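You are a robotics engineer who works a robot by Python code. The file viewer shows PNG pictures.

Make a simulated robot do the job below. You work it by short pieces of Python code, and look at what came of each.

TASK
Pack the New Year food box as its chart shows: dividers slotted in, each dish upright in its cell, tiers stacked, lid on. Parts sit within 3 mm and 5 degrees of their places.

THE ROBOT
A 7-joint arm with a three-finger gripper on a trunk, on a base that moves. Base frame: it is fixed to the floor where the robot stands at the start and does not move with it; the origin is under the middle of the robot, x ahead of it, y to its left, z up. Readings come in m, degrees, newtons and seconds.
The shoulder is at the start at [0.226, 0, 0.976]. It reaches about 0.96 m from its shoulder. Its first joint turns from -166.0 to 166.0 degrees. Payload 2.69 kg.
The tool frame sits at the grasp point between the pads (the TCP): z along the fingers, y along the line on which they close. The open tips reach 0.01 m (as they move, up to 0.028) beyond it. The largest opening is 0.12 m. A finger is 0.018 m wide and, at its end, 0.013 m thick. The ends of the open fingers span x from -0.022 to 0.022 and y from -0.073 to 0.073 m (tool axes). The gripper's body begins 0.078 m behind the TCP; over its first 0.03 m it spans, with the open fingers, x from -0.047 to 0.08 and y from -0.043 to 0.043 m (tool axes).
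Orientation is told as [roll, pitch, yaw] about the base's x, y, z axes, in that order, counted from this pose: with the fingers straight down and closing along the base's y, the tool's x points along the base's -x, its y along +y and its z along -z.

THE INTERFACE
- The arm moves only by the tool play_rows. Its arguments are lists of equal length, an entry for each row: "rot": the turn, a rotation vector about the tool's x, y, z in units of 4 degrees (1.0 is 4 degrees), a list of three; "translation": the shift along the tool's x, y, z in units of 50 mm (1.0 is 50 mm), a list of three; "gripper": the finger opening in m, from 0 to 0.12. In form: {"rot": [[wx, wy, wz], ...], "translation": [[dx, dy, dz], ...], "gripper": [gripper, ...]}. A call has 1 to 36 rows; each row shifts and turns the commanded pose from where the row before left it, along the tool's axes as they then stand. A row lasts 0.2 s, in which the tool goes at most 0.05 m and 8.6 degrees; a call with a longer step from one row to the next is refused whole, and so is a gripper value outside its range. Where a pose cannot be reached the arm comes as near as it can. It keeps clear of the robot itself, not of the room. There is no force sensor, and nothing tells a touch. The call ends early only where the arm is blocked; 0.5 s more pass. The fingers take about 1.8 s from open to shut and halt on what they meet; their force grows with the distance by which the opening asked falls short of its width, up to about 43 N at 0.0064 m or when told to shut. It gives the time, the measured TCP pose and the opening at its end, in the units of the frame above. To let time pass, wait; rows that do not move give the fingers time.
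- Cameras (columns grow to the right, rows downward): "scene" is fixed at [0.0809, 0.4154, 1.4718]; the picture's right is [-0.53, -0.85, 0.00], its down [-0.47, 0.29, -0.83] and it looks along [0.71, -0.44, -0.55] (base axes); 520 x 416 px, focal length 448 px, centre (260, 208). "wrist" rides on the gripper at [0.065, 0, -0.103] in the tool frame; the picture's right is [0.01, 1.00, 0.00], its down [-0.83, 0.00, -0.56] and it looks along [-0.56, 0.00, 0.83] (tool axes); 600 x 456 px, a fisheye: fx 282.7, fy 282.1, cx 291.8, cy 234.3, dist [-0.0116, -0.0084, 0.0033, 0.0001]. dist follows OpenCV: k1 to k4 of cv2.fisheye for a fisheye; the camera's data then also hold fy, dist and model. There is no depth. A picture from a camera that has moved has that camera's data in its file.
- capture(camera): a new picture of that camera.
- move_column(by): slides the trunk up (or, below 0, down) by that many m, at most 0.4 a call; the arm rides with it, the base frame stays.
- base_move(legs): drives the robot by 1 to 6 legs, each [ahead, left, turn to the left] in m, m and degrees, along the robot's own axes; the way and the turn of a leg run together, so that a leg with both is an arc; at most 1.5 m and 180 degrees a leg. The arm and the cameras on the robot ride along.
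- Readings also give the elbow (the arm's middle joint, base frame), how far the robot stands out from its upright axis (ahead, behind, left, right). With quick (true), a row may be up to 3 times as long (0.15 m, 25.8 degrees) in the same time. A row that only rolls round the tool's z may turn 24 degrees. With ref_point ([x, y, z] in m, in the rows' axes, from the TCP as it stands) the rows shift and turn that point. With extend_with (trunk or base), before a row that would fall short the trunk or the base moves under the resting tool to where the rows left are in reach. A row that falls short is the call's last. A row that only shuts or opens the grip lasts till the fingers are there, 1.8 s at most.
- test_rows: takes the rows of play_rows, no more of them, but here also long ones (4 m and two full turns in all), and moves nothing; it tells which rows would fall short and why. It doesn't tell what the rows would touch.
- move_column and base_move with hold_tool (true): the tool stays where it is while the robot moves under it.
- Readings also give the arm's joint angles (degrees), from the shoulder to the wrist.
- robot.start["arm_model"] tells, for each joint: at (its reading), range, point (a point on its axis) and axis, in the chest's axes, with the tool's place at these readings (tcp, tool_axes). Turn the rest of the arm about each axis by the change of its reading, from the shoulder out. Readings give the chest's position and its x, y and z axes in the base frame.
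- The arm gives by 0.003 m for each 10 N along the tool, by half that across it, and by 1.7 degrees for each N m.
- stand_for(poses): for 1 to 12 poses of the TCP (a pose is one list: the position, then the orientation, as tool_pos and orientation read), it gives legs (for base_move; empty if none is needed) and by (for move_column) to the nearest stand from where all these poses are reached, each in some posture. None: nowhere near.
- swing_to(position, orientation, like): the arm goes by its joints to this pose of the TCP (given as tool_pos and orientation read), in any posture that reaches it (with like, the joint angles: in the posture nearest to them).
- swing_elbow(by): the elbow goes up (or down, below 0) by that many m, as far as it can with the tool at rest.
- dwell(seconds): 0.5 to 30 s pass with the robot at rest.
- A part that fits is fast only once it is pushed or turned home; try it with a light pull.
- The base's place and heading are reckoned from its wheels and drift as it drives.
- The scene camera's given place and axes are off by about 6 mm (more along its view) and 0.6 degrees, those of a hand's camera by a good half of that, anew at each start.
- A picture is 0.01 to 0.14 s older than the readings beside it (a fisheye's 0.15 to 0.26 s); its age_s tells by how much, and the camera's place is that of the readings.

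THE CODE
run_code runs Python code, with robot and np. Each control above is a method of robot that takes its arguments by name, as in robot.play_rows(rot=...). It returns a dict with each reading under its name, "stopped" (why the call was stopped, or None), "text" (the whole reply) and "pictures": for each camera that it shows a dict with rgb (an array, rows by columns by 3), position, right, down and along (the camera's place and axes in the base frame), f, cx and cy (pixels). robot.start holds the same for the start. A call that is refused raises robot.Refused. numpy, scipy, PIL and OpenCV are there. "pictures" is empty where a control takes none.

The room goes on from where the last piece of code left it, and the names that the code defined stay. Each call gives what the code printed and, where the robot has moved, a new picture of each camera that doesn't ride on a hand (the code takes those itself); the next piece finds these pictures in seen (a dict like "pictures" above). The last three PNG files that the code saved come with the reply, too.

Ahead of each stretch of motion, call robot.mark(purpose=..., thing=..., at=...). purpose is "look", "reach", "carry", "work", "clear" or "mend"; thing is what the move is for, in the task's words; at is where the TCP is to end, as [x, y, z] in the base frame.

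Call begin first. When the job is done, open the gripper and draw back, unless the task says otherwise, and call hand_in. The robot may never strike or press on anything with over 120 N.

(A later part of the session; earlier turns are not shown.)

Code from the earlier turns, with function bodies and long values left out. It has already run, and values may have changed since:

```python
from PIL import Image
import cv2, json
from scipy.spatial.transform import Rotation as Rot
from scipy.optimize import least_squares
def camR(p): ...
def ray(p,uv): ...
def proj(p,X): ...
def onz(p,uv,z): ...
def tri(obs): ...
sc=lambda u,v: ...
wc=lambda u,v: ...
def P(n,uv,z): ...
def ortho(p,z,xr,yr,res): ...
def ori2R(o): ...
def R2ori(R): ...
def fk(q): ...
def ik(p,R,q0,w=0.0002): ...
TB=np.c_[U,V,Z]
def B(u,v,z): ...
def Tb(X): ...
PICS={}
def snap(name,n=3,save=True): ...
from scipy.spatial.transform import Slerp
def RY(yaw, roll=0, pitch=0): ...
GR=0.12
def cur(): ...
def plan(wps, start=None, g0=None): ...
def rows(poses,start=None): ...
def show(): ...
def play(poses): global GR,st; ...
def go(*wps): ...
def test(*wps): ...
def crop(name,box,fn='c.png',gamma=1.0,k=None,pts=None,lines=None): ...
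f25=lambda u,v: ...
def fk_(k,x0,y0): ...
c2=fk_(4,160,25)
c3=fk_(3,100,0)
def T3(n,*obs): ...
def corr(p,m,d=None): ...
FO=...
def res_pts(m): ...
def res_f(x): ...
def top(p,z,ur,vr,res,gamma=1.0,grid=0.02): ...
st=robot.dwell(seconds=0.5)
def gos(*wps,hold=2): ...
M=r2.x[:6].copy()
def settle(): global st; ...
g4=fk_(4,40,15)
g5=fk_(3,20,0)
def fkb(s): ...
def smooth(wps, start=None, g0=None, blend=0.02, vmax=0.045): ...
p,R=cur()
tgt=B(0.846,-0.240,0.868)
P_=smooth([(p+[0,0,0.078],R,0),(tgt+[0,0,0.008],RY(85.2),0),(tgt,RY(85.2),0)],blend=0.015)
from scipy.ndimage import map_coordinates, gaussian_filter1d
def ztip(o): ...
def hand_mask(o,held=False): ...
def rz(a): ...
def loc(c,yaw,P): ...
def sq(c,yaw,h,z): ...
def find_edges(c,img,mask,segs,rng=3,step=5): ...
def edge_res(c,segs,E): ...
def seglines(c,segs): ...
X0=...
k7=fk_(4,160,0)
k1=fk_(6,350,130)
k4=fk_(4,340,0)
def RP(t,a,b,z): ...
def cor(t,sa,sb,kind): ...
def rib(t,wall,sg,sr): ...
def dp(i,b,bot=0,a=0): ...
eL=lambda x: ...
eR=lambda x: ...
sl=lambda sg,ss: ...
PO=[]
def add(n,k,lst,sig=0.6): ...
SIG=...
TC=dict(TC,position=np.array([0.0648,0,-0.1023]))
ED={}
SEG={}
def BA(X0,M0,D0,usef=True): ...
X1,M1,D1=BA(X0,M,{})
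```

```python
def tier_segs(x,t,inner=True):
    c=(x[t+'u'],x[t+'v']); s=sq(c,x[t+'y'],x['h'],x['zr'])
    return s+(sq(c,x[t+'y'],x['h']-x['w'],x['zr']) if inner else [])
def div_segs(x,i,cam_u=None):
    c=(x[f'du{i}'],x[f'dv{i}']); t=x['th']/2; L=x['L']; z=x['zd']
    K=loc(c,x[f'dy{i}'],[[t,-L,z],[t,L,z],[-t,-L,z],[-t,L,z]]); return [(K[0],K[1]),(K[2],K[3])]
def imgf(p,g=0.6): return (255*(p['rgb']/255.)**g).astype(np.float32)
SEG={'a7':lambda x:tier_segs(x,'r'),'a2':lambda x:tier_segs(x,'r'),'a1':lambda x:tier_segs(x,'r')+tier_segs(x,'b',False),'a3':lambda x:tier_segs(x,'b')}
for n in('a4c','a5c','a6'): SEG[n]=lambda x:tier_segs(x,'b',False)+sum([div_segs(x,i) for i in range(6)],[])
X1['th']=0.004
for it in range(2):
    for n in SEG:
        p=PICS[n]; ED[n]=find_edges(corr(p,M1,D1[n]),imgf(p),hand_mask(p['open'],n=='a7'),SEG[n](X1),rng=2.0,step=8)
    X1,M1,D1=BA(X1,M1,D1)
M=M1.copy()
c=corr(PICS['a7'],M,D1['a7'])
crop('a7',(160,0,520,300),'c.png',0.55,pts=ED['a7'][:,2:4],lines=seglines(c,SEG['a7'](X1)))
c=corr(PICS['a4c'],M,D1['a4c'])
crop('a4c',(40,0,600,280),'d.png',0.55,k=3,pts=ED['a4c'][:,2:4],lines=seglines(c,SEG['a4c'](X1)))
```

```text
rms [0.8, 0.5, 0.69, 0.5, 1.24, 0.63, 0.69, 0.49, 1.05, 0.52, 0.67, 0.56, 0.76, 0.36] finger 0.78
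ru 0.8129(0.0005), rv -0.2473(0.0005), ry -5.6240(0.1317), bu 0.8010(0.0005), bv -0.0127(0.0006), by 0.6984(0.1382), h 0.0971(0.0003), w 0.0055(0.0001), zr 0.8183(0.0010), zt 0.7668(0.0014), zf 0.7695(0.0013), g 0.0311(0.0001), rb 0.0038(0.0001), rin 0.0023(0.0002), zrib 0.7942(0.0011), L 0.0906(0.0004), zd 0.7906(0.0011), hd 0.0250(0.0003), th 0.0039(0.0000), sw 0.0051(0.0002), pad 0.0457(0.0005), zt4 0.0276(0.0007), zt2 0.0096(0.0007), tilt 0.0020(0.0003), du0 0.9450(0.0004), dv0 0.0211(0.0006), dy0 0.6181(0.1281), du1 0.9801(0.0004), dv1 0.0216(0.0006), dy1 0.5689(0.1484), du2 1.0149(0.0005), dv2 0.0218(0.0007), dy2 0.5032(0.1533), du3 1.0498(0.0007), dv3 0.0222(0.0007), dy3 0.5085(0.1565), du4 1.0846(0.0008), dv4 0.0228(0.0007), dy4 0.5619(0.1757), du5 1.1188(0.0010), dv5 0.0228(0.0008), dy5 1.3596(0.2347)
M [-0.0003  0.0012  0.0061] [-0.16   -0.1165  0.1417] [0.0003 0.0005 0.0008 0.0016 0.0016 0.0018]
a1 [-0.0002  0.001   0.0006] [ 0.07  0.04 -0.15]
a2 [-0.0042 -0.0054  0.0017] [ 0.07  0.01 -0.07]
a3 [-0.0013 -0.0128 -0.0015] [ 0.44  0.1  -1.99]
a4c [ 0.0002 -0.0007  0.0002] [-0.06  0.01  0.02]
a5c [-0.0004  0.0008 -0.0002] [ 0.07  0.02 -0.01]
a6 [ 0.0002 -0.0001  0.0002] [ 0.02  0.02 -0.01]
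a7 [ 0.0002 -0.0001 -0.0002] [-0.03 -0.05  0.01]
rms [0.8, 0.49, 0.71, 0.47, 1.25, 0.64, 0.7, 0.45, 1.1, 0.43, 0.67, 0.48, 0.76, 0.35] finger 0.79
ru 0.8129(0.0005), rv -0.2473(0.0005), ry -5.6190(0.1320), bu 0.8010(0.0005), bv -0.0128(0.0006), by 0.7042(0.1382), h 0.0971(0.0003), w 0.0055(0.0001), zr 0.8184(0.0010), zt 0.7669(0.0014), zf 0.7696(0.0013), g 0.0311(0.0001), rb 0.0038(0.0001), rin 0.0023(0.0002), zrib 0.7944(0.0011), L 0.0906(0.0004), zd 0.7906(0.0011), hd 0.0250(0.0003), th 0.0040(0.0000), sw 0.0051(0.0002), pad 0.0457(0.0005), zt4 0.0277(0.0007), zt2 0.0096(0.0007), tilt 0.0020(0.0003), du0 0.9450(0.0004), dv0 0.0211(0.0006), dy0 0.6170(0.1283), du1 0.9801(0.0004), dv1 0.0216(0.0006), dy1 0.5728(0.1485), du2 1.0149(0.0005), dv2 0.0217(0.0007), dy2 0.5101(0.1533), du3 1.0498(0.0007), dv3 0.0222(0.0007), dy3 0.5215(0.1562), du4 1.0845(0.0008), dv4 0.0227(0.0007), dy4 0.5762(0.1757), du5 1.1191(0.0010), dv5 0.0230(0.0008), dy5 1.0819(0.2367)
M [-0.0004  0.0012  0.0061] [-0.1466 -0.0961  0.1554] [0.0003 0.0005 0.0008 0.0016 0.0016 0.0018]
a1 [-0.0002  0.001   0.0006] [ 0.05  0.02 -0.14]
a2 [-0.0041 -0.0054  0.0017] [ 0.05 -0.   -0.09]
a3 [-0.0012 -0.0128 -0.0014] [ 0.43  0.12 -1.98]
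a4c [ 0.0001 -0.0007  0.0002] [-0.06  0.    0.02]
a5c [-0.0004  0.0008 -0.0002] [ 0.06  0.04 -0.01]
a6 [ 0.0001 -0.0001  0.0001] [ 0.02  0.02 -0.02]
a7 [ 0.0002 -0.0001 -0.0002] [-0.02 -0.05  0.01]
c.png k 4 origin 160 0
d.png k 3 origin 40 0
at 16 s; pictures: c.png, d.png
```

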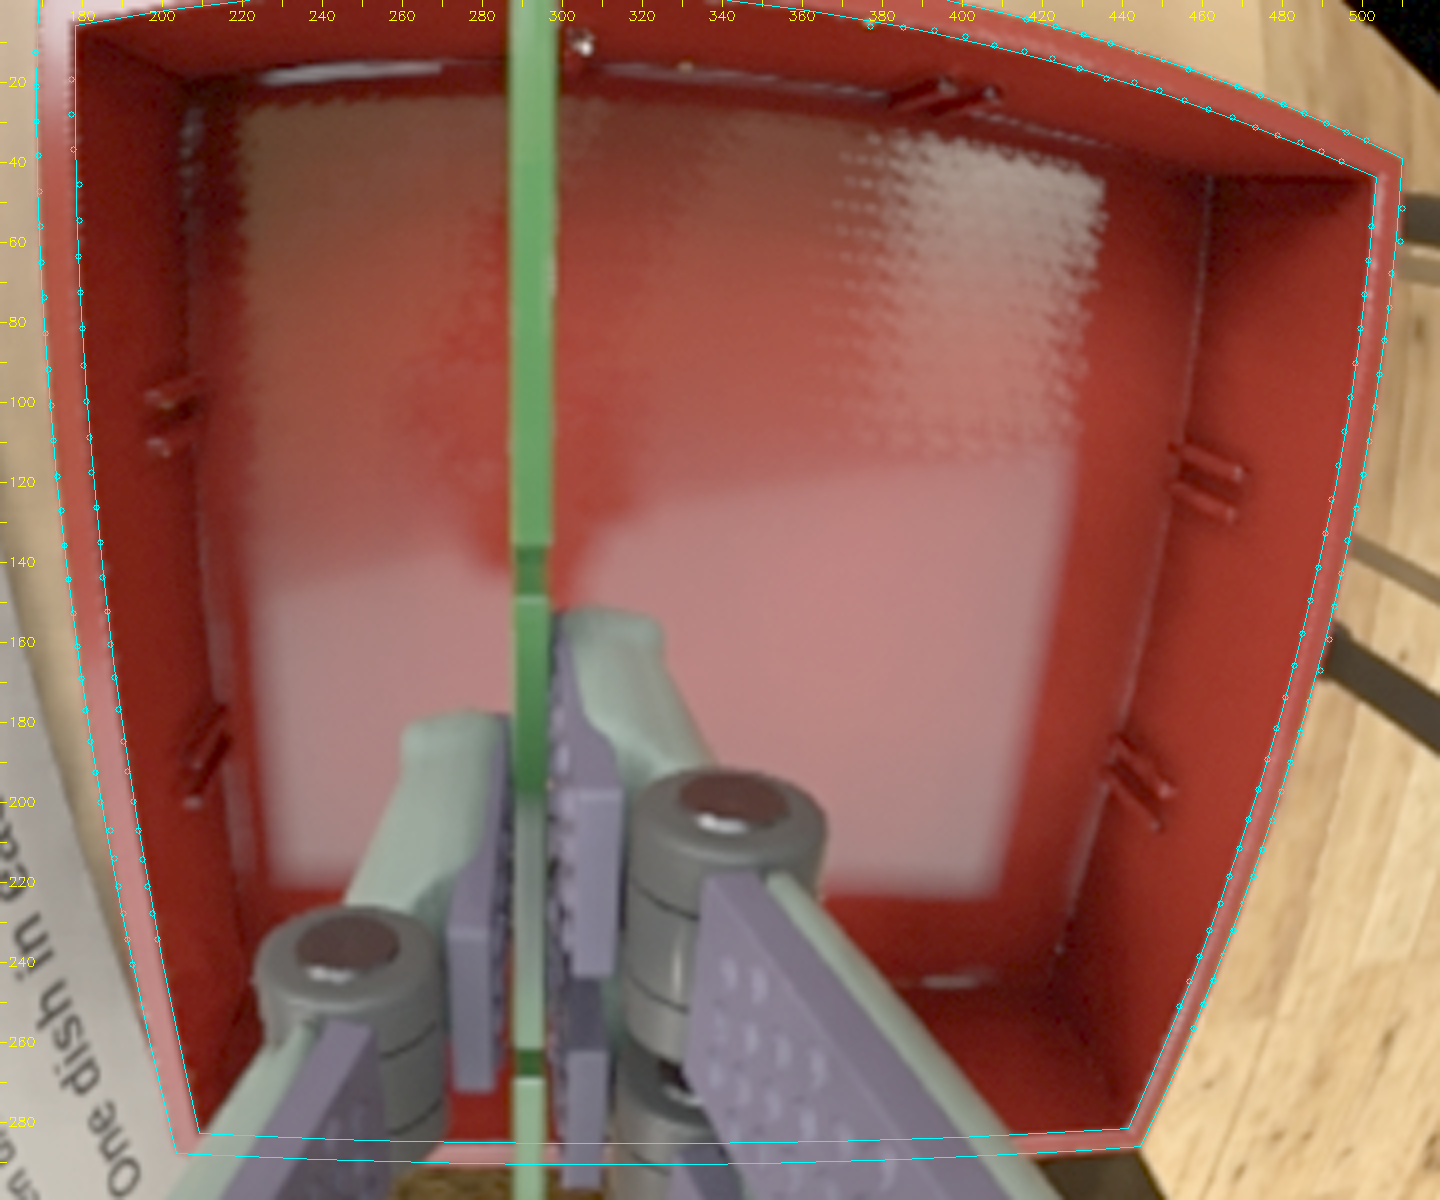

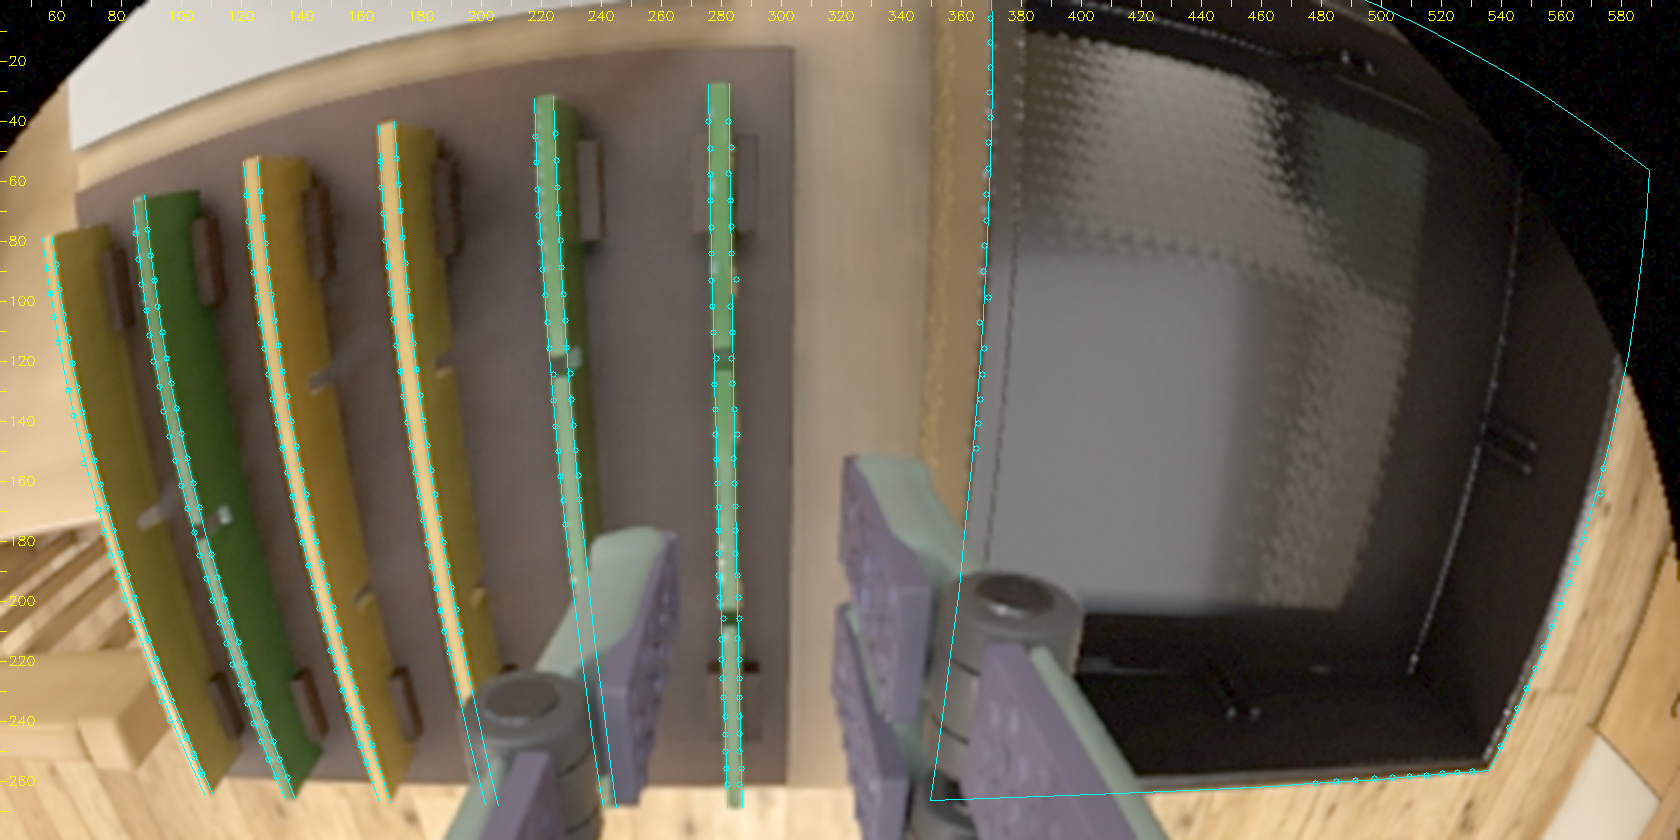

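```python
G=dict(X1)
def toolpose(p):
    # tool pose in the table frame, from the camera's own reading
    R=camR(p)@camR(TC).T; return Tb(p['position']-R@TC['position']),TB.T@R
def shifted(p,d):
    q=corr(p,np.zeros(6),d); return q
def fit_tier(name,t,rng=(4,2,1.5),extra=None,fn=None,zr=None,upd=True):
    p=PICS[name]; img=imgf(p,0.6 if t=='r' else 0.5); mask=hand_mask(p['open'],p.get('held',False))
    x=dict(G); 
    if zr: x['zr']=zr
    def un(v):
        y=dict(x); y[t+'u'],y[t+'v'],y[t+'y']=v[:3]; return y,corr(p,M,np.r_[0,0,v[3],v[4],v[5],0])
    v=np.r_[x[t+'u'],x[t+'v'],x[t+'y'],0,0,0]
    for r_ in rng:
        y,c=un(v); E=find_edges(c,img,mask,tier_segs(y,t,inner=(r_<3)),rng=r_,step=5)
        def f(v):
            y,c=un(v); r=edge_res(c,tier_segs(y,t),E)/0.7
            return np.r_[np.sign(r)*np.sqrt(2*np.log1p(r*r/2))*0.6,v[3]/0.0005,np.degrees(v[4:])/0.07]
        v=least_squares(f,v,x_scale=[.001,.001,.1,.001,.001,.001]).x
    y,c=un(v); r=edge_res(c,tier_segs(y,t),E)
    print('tier',t,v[:3],'dz %.4f'%v[3],'tilt',np.degrees(v[4:]).round(2),'n',np.bincount(E[:,0].astype(int),minlength=8),'med|r| %.2f'%np.median(np.abs(r)),'change',v[:3]-[G[t+'u'],G[t+'v'],G[t+'y']])
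    p['d']=np.r_[0,0,v[3],v[4],v[5],0]
    if upd: G[t+'u'],G[t+'v'],G[t+'y']=v[:3]
    if fn: crop(name,(60,0,560,370),fn,0.55,k=3,lines=seglines(c,tier_segs(y,t)+(extra or [])))
    return v[:3]
def tp_of(name):
    p=PICS[name]; return toolpose(shifted(p,p.get('d',np.zeros(6))))
def hold_from(name,i):
    # divider's top centre and long axis in the tool frame
    tp,R=tp_of(name); c=np.array([G[f'du{i}'],G[f'dv{i}'],G['zd']]); ax=rz(G[f'dy{i}'])@[0,1,0]
    a=R.T@ax; return dict(c=R.T@(c-tp),a=a*np.sign(a[0]))
def fit_held(name,H):
    p=PICS[name]; c=corr(TC,M); img=imgf(p,0.7); out=[]
    def segs(v):
        cc=H['c']+[0,v[0],0]; a=H['a']+[0,v[1],0]; t=np.array([0,G['th']/2,0])
        return [(Tb(cc+s*t+a*l0),Tb(cc+s*t+a*l1)) for s in(-1,1) for l0,l1 in((0.035,0.085),(-0.088,-0.06))]
    v=np.array([-H['c'][1],-H['a'][1]])
    for r_ in (3,1.5):
        E=find_edges(c,img,np.zeros((456,600),bool),segs(v),rng=r_,step=3)
        v=least_squares(lambda v:edge_res(c,segs(v),E),v,x_scale=0.001,loss='soft_l1',f_scale=0.3).x
    H2=dict(c=H['c']+[0,v[0],0],a=H['a']+[0,v[1],0]); print('held',H2,'res',np.median(np.abs(edge_res(c,segs(v),E))).round(2)); return H2
def div_target(t,kind,sg,H,zbot):
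    # tool pose (table frame) that puts the held divider in its groove with its lower edge at zbot
    ty=G[t+'y']; off=[sg*G['g'],0,zbot+G['hd']] if kind=='green' else [0,sg*G['g'],zbot+G['hd']]
    c=loc((G[t+'u'],G[t+'v']),ty,off); Rn=ori2R([0,0,ty+(90 if kind=='green' else 0)])
    a=H['a']/np.linalg.norm(H['a']); ax=np.cross(a,[1,0,0]); R=Rn@Rot.from_rotvec(ax).as_matrix()
    return c-R@H['c'],R
def err(name,tp,R):
    a,Ra=tp_of(name); print('to go mm',np.round((tp-a)*1000,1),'deg',np.degrees(Rot.from_matrix(R@Ra.T).as_rotvec()).round(2))
def start_of(name):
    a,Ra=tp_of(name); return TB@a,TB@Ra
def playf(poses,start):
    global st,GR
    st=robot.play_rows(**rows(poses,start)); GR=poses[-1][2]; show(); return st
PICS['a6']['d']=D1['a6']
H=hold_from('a6',0); print(H); H=fit_held('a7',H)
fit_tier('a7','r')
tp,R=div_target('r','green',1,H,G['zr']+0.003); err('a7',tp,R)
s0=start_of('a7'); robot.mark(purpose='carry',thing='green divider',at=(TB@tp).tolist())
playf(plan([(TB@tp,TB@R,0,0.008)],s0),s0); settle(); snap('a8',save=False)['held']=True
fit_tier('a8','r',fn='c.png'); tp,R=div_target('r','green',1,H,G['zr']+0.003); err('a8',tp,R)
```

```text
{'c': array([-0.0001, -0.0003,  0.0103]), 'a': array([ 1.    ,  0.0033, -0.0025])}
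held {'c': array([-0.0001, -0.0002,  0.0103]), 'a': array([ 1.    ,  0.0017, -0.0025])} res 0.14
tier r [ 0.8126 -0.2473 -5.6519] dz -0.0002 tilt [-0.02 -0.01] n [46  0 48 20 44  0 44 28] med|r| 0.20 change [-0.0003  0.     -0.0328]
to go mm [ -2.2  -8.3 -11.3] deg [ 0.11 -0.47 -1.11]
t 16.6 uvz [ 0.8456 -0.2498  0.8581] ori [-0.2  0.  84.5] open 0.0041 q [64.3, 97.9, -75.2, 123.0, 104.6, -97.8, -23.5] chest z 0.9741 stopped None
t 17.1 uvz [ 0.8455 -0.2497  0.8582] ori [-0.2  0.  84.5] open 0.0041 q [64.3, 97.9, -75.2, 123.0, 104.6, -97.8, -23.6] chest z 0.9741 stopped None
tier r [ 0.8111 -0.2474 -5.538 ] dz -0.0004 tilt [-0.01 -0.02] n [46  1 45 28 44  1 42 57] med|r| 0.22 change [-0.0014 -0.0001  0.1139]
c.png k 3 origin 60 0
to go mm [-1.3 -1.1  0.2] deg [ 0.19  0.15 -0.09]
at 17 s; pictures: scene, c.png
```

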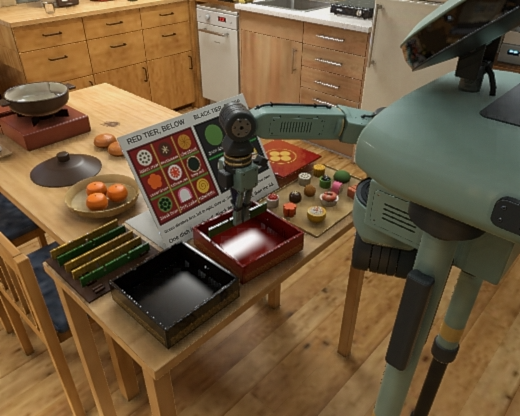

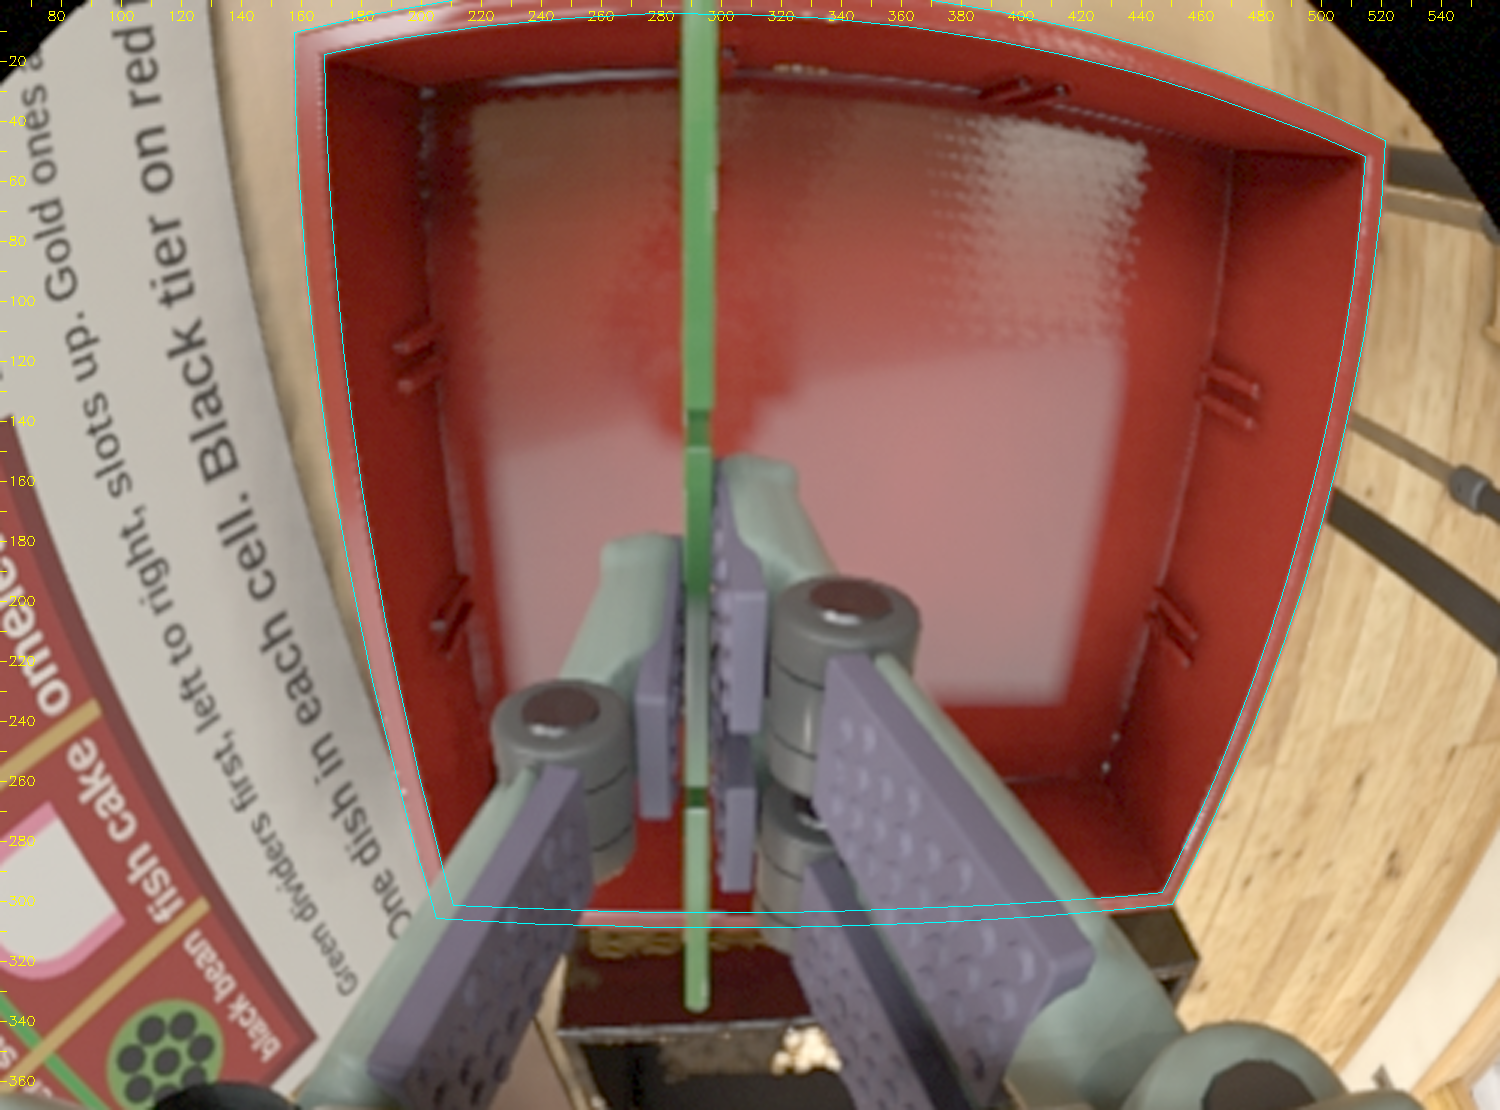

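```python
def step_to(name,tp,R,new,t,step=0.008,g=None,held=True,fn=None):
    s0=start_of(name)
    playf(plan([(TB@tp,TB@R,GR if g is None else g,step)],s0),s0); settle(); snap(new,n=2,save=False)['held']=held
    fit_tier(new,t,rng=(3,2,1.5),fn=fn)
tp,R=div_target('r','green',1,H,G['zr']+0.001)
step_to('a8',tp,R,'a9','r'); tp,R=div_target('r','green',1,H,G['zr']+0.001); err('a9',tp,R)
for n in('a7','a8','a9'): print(toolpose(PICS[n])[0],Tb(PICS[n]['tp']))
```

```text
t 17.6 uvz [ 0.8443 -0.2508  0.8548] ori [ 0.1 -0.5 84. ] open 0.0041 q [64.6, 97.6, -75.3, 122.9, 104.7, -97.7, -23.3] chest z 0.9741 stopped None
t 18.1 uvz [ 0.8442 -0.2506  0.8548] ori [ 0.1 -0.5 84. ] open 0.0041 q [64.6, 97.6, -75.3, 122.9, 104.7, -97.7, -23.3] chest z 0.9741 stopped None
tier r [ 0.8129 -0.2471 -5.6716] dz -0.0007 tilt [-0.01 -0.02] n [46  1 45 28 44  1 41 57] med|r| 0.18 change [ 0.0018  0.0003 -0.1336]
to go mm [-0.4 -0.4  0.1] deg [-0.17 -0.08  0.39]
[ 0.8454 -0.2421  0.8682] [ 0.8458 -0.2411  0.8679]
[ 0.8431 -0.2493  0.8569] [ 0.8455 -0.2497  0.8582]
[ 0.844  -0.2498  0.8553] [ 0.8442 -0.2506  0.8548]
at 18 s; pictures: scene
```

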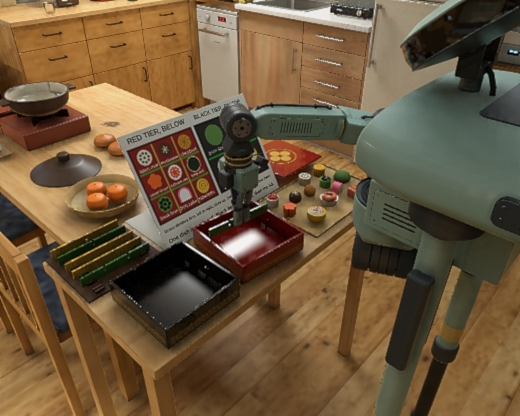

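```python
def descend(name,t,kind,sg,H,zs,new,step=0.01,fn=None):
    s0=start_of(name); wps=[]
    for z in zs:
        tp,R=div_target(t,kind,sg,H,z); wps.append((TB@tp,TB@R,GR,step))
    playf(plan(wps,s0),s0); settle(); snap(new,n=2,save=False)['held']=True
    fit_tier(new,t,rng=(3,2,1.5),fn=fn); tp,R=div_target(t,kind,sg,H,zs[-1]); err(new,tp,R)
descend('a9','r','green',1,H,[G['zr']+0.0005,0.7985],'a10',fn='c.png')
fit_held('a10',H);
```

```text
t 19.4 uvz [ 0.8428 -0.2515  0.8339] ori [ 0.1 -0.4 84.5] open 0.0041 q [65.0, 96.3, -78.2, 124.1, 102.2, -95.9, -23.7] chest z 0.9767 stopped None
t 19.9 uvz [ 0.8428 -0.2515  0.8342] ori [ 0.1 -0.4 84.5] open 0.0041 q [65.0, 96.3, -78.1, 124.1, 102.2, -95.9, -23.7] chest z 0.9767 stopped None
tier r [ 0.8133 -0.2476 -5.7777] dz -0.0007 tilt [-0.05 -0.03] n [45  3 43 13 45  3 41 30] med|r| 0.29 change [ 0.0004 -0.0006 -0.1061]
c.png k 3 origin 60 0
to go mm [ 0.1  0.1 -0.4] deg [-0.17 -0.16 -0.28]
held {'c': array([-0.0001, -0.0002,  0.0103]), 'a': array([ 1.    ,  0.0019, -0.0025])} res 0.17
at 20 s; pictures: scene, c.png
```

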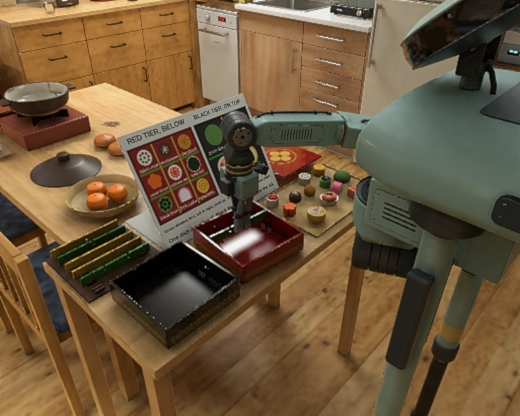

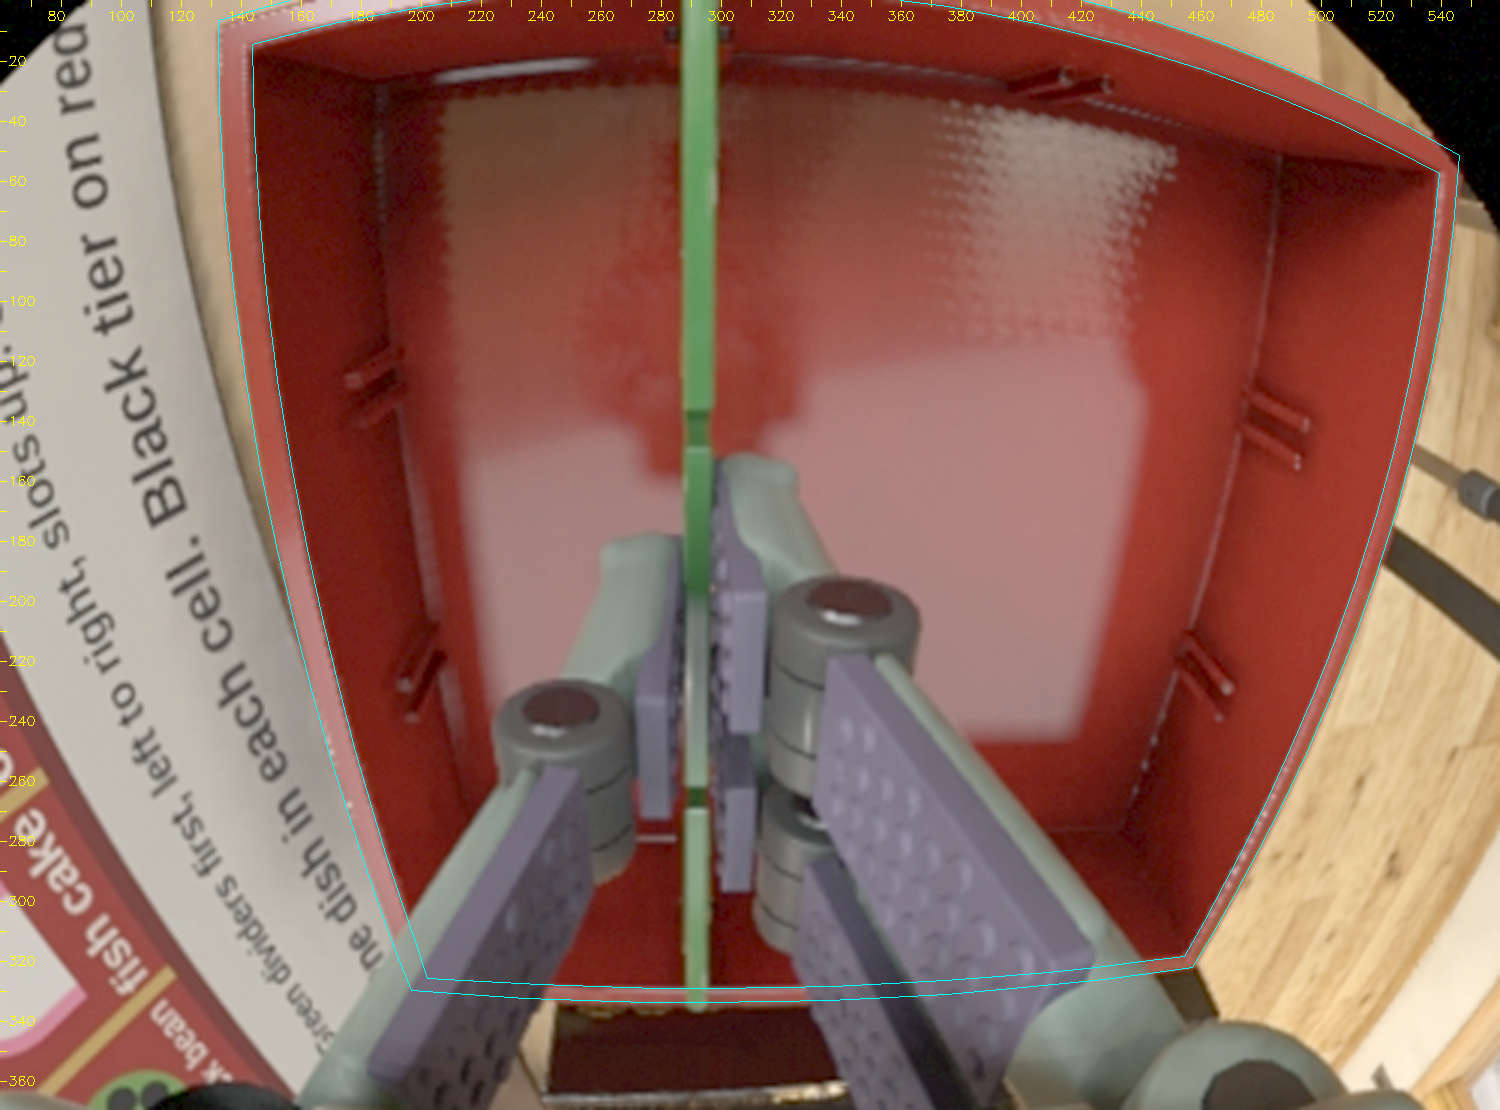

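```python
descend('a10','r','green',1,H,[0.7690],'a11',fn='c.png')
fit_held('a11',H);
def col(name,rows_=(120,345)):
    return PICS[name]['rgb'][rows_[0]:rows_[1],280:305]
Image.fromarray(np.hstack([col('a10'),col('a11')])).resize((250,1125),Image.BICUBIC).save('d.png')
```

```text
t 21.3 uvz [ 0.8419 -0.2498  0.8046] ori [-0.3  0.  84.5] open 0.0041 q [64.9, 94.1, -81.6, 125.5, 98.0, -94.3, -23.1] chest z 0.9768 stopped None
t 21.8 uvz [ 0.8422 -0.25    0.8046] ori [-0.3  0.  84.5] open 0.0041 q [64.9, 94.1, -81.6, 125.4, 98.0, -94.3, -23.1] chest z 0.9767 stopped None
tier r [ 0.8127 -0.2481 -5.8241] dz -0.0008 tilt [-0.05 -0.03] n [36  0 41  0 38  0 40  1] med|r| 0.33 change [-0.0006 -0.0005 -0.0464]
c.png k 3 origin 60 0
to go mm [-0.  -1.1 -1. ] deg [ 0.1   0.18 -0.36]
held {'c': array([-0.0001, -0.0002,  0.0103]), 'a': array([ 1.    ,  0.0018, -0.0025])} res 0.3
at 22 s; pictures: scene, c.png, d.png
```

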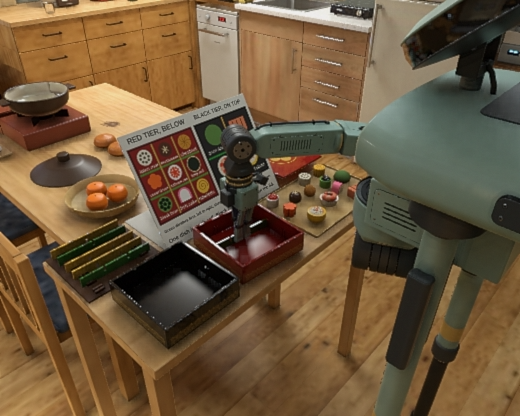

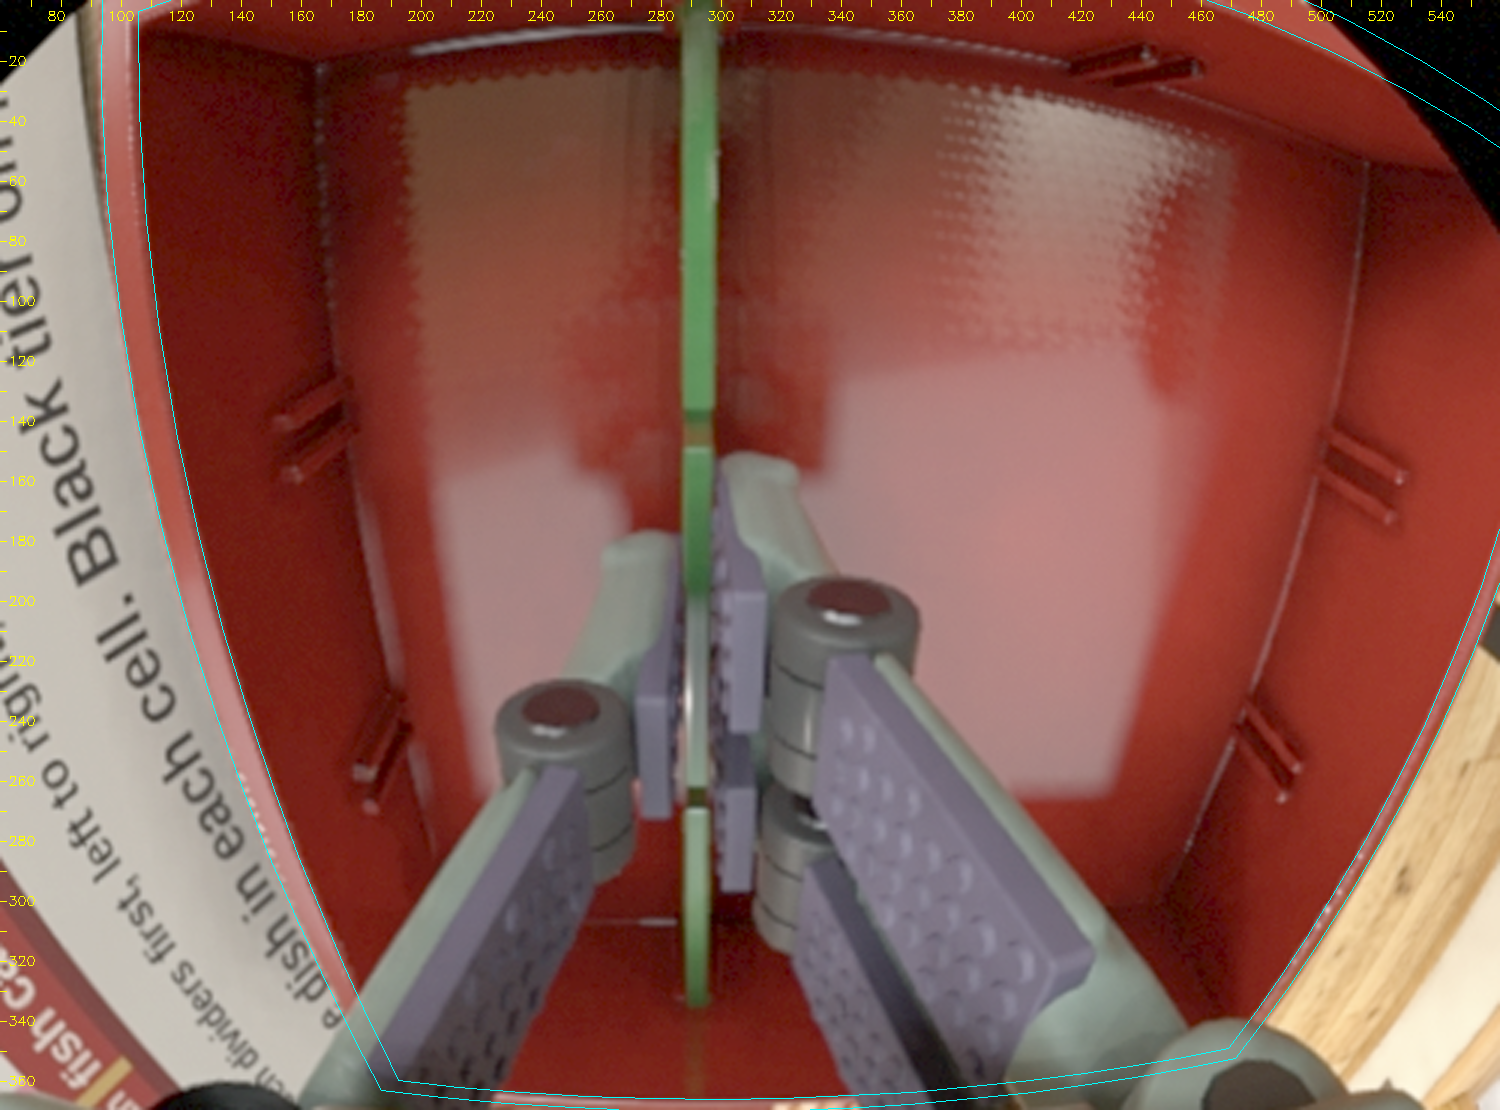

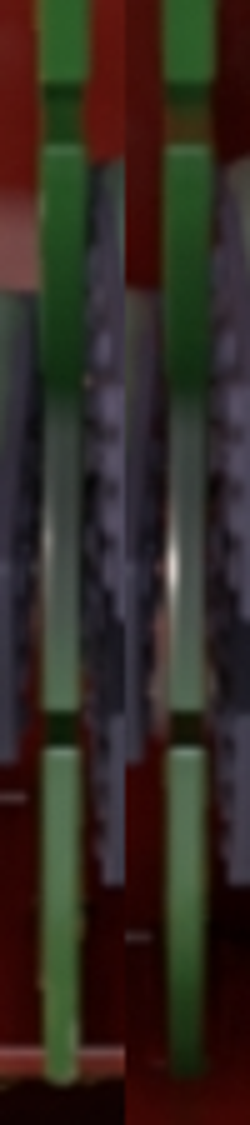

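```python
G['ru'],G['rv'],G['ry']=0.8128,-0.2476,-5.72
def fused(name):
    p=PICS[name]; a,R=tp_of(name); return (TB@a+p['tp'])/2,TB@R
def grasp_pose(i,off=-0.004,z=0.8045):
    return TB@loc((G[f'du{i}'],G[f'dv{i}']),G[f'dy{i}'],[0,off,z]),RY(90+G[f'dy{i}'])
def release_and_fetch(name,i,new,off=-0.004,thing='green divider',prev='green divider',zup=0.872):
    s0=fused(name); p,R=s0
    robot.mark(purpose='clear',thing=prev,at=(p+[0,0,zup-p[2]]).tolist())
    playf([(p,R,0.02)],s0)
    gp,gR=grasp_pose(i,off)
    robot.mark(purpose='reach',thing=thing,at=gp.tolist())
    P_=smooth([(np.r_[p[:2],zup],R,0.02),(np.r_[gp[:2],zup-0.005],gR,0.021),(np.r_[gp[:2],0.826],gR,0.021)],s0,blend=0.015)
    P_+=plan([(gp,gR,0.021,0.012)],(P_[-1][0],gR),0.021)
    playf(P_,s0); settle(); snap(new,n=2)
release_and_fetch('a11',1,'b1')
```

```text
t 22.4 uvz [ 0.8442 -0.2496  0.8041] ori [-0.3  0.  84.5] open 0.0198 q [64.9, 94.1, -81.8, 125.5, 97.9, -94.2, -23.1] chest z 0.9767 stopped None
t 25.4 uvz [0.983  0.0153 0.8049] ori [-0.  -0.1 90.6] open 0.0198 q [15.9, 97.5, -89.0, 82.1, 97.3, -91.9, -23.8] chest z 0.9743 stopped None
t 25.9 uvz [0.9829 0.0153 0.8052] ori [-0.1 -0.1 90.6] open 0.0198 q [15.9, 97.5, -89.0, 82.2, 97.3, -91.9, -23.8] chest z 0.9743 stopped None
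at 26 s; pictures: scene, w.png
```

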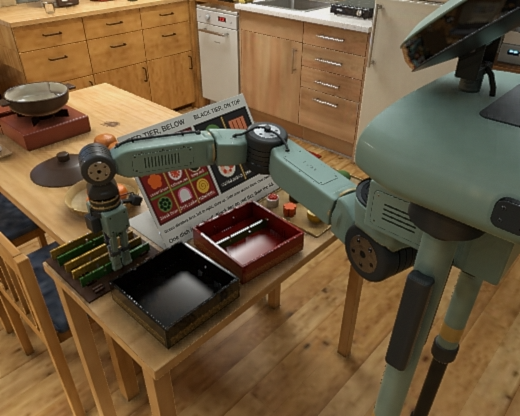

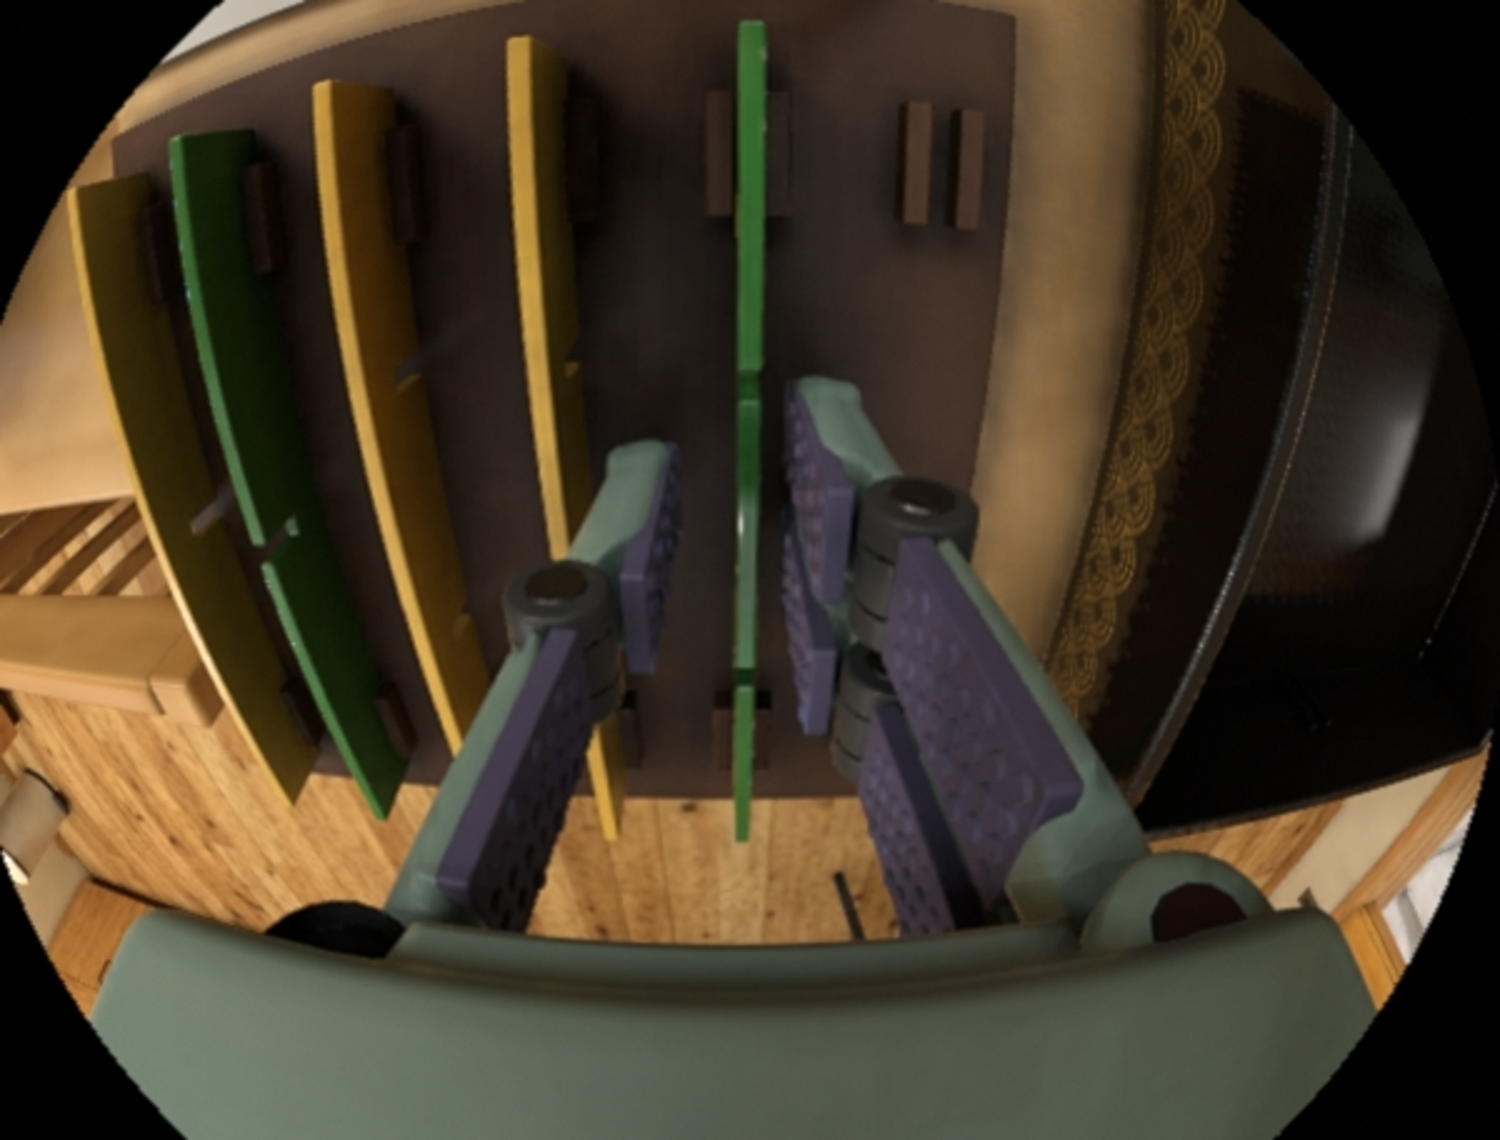

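```python
def fit_div(name,H0,ends=True,mid=False):
    # divider's top in the tool frame from its long edges and its two ends
    p=PICS[name]; c=corr(TC,M); img=imgf(p,0.7); L=G['L']; th=G['th']/2
    def un(v): return H0['c']+v[:3],H0['a']+[0,v[3],0]
    def segs(v):
        cc,a=un(v); t=np.array([0,th,0]); n0=max(0.03-cc[0],-0.08); f1=-0.055-cc[0]
        S=[(Tb(cc+s*t+a*l0),Tb(cc+s*t+a*l1)) for s in(-1,1) for l0,l1 in((n0,min(0.086,0.083-cc[0])),(-0.088,f1))]
        return S+[(Tb(cc+a*l-t*.5),Tb(cc+a*l+t*.5)) for l in(L,-L)]
    v=np.zeros(4)
    for r_ in (9,3,1.5):
        E=find_edges(c,img,np.zeros((456,600),bool),segs(v),rng=r_,step=3)
        if r_==9:
            # centre line by colour
            rgb=p['rgb'].astype(float); pts=[]
            for row in list(range(30,120,10)):
                s_=rgb[row,270:316,1]-rgb[row,270:316,2]; s_=np.clip(s_-0.5*s_.max(),0,None); pts.append((270+(s_*np.arange(46)).sum()/s_.sum(),row))
            d=ray(c,pts); cc,a=un(v); X=c['position']+d*((cc[2]-c['position'][2])/d[:,2])[:,None]
            v[1]=np.median(X[:,1]-cc[1]-a[1]*(X[:,0]-cc[0])); continue
        if r_==3: E=find_edges(c,img,np.zeros((456,600),bool),segs(v),rng=5,step=3)
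        v=least_squares(lambda v:np.r_[edge_res(c,segs(v),E)/0.4,v[2]/0.002,v[0]/0.004],v,x_scale=0.001,loss='soft_l1').x
    cc,a=un(v); r=edge_res(c,segs(v),E); print('div c',cc,'a',a,'shift',v,'n',np.bincount(E[:,0].astype(int),minlength=6),'res',np.median(np.abs(r)).round(2),'ends',r[E[:,0]>=4].round(1))
    return dict(c=cc,a=a)
def close_and_carry(name,i,t,kind,sg,new,thing,zup=0.877,via=None):
    H0=fit_div(name,hold_from(name,i)); s0=fused(name); p,R=s0
    dy=H0['c'][1]-H0['a'][1]*H0['c'][0]+0.0002
    if abs(dy)>0.0012: p=p+R[:,1]*dy; P_=[(p,R,GR),(p,R,0.0)]
    else: P_=[(p,R,0.0)]
    playf(P_,s0)
    Hh=dict(c=H0['c']*[1,0,1]+[0,-0.0002,0],a=H0['a']*[1,0,1]+[0,0.0018,0])
    tp,tR=div_target(t,kind,sg,Hh,G['zr']+0.004); tp=TB@tp; tR=TB@tR
    robot.mark(purpose='carry',thing=thing,at=tp.tolist())
    P_=smooth([(np.r_[p[:2],0.84],R,0),(np.r_[p[:2],zup],R,0)]+(via or [])+[(np.r_[tp[:2],zup],tR,0),(tp,tR,0)],(p,R),blend=0.012)
    playf(P_,(p,R)); settle(); snap(new,n=2,save=False)['held']=True
    Hh=fit_div(new,Hh); fit_tier(new,t,rng=(5,3,2,1.5),fn='c.png'); tp,tR=div_target(t,kind,sg,Hh,G['zr']+0.004); err(new,tp,tR)
    return Hh
H=close_and_carry('b1',1,'r','green',-1,'b2','green divider')
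```

```text
div c [-0.0054  0.0027  0.0127] a [ 1.      0.0001 -0.0023] shift [ 0.0013 -0.0001 -0.0002 -0.0014] n [41 13 41 13  3  3] res 0.14 ends [-0.1 -0.  -0.   0.1  0.1  0.1]
t 27.0 uvz [0.9804 0.0156 0.8035] ori [-0.  -0.1 90.6] open 0.0041 q [16.2, 97.5, -88.9, 82.8, 97.3, -91.9, -23.3] chest z 0.9743 stopped None
t 29.6 uvz [ 0.7791 -0.2478  0.8597] ori [ 0.1 -0.1 84.1] open 0.0041 q [69.9, 96.9, -71.2, 134.1, 108.3, -98.4, -17.0] chest z 0.9767 stopped None
t 30.1 uvz [ 0.779  -0.2478  0.8601] ori [ 0.1 -0.1 84. ] open 0.0041 q [69.9, 96.9, -71.2, 134.1, 108.3, -98.4, -17.0] chest z 0.9767 stopped None
div c [-0.0057 -0.0004  0.0129] a [ 1.      0.0015 -0.0023] shift [-0.0003 -0.0002  0.0002 -0.0003] n [41 13 41 13  3  3] res 0.19 ends [-0.1 -0.  -0.   0.2  0.1  0.2]
tier r [ 0.8112 -0.2463 -5.5183] dz -0.0005 tilt [-0.04  0.  ] n [33  3 50 52 31  3 50 57] med|r| 0.21 change [-0.0016  0.0013  0.2017]
c.png k 3 origin 60 0
to go mm [ 0.7 -2.2  1.6] deg [ 0.05 -0.05  0.54]
at 30 s; pictures: scene, c.png
```

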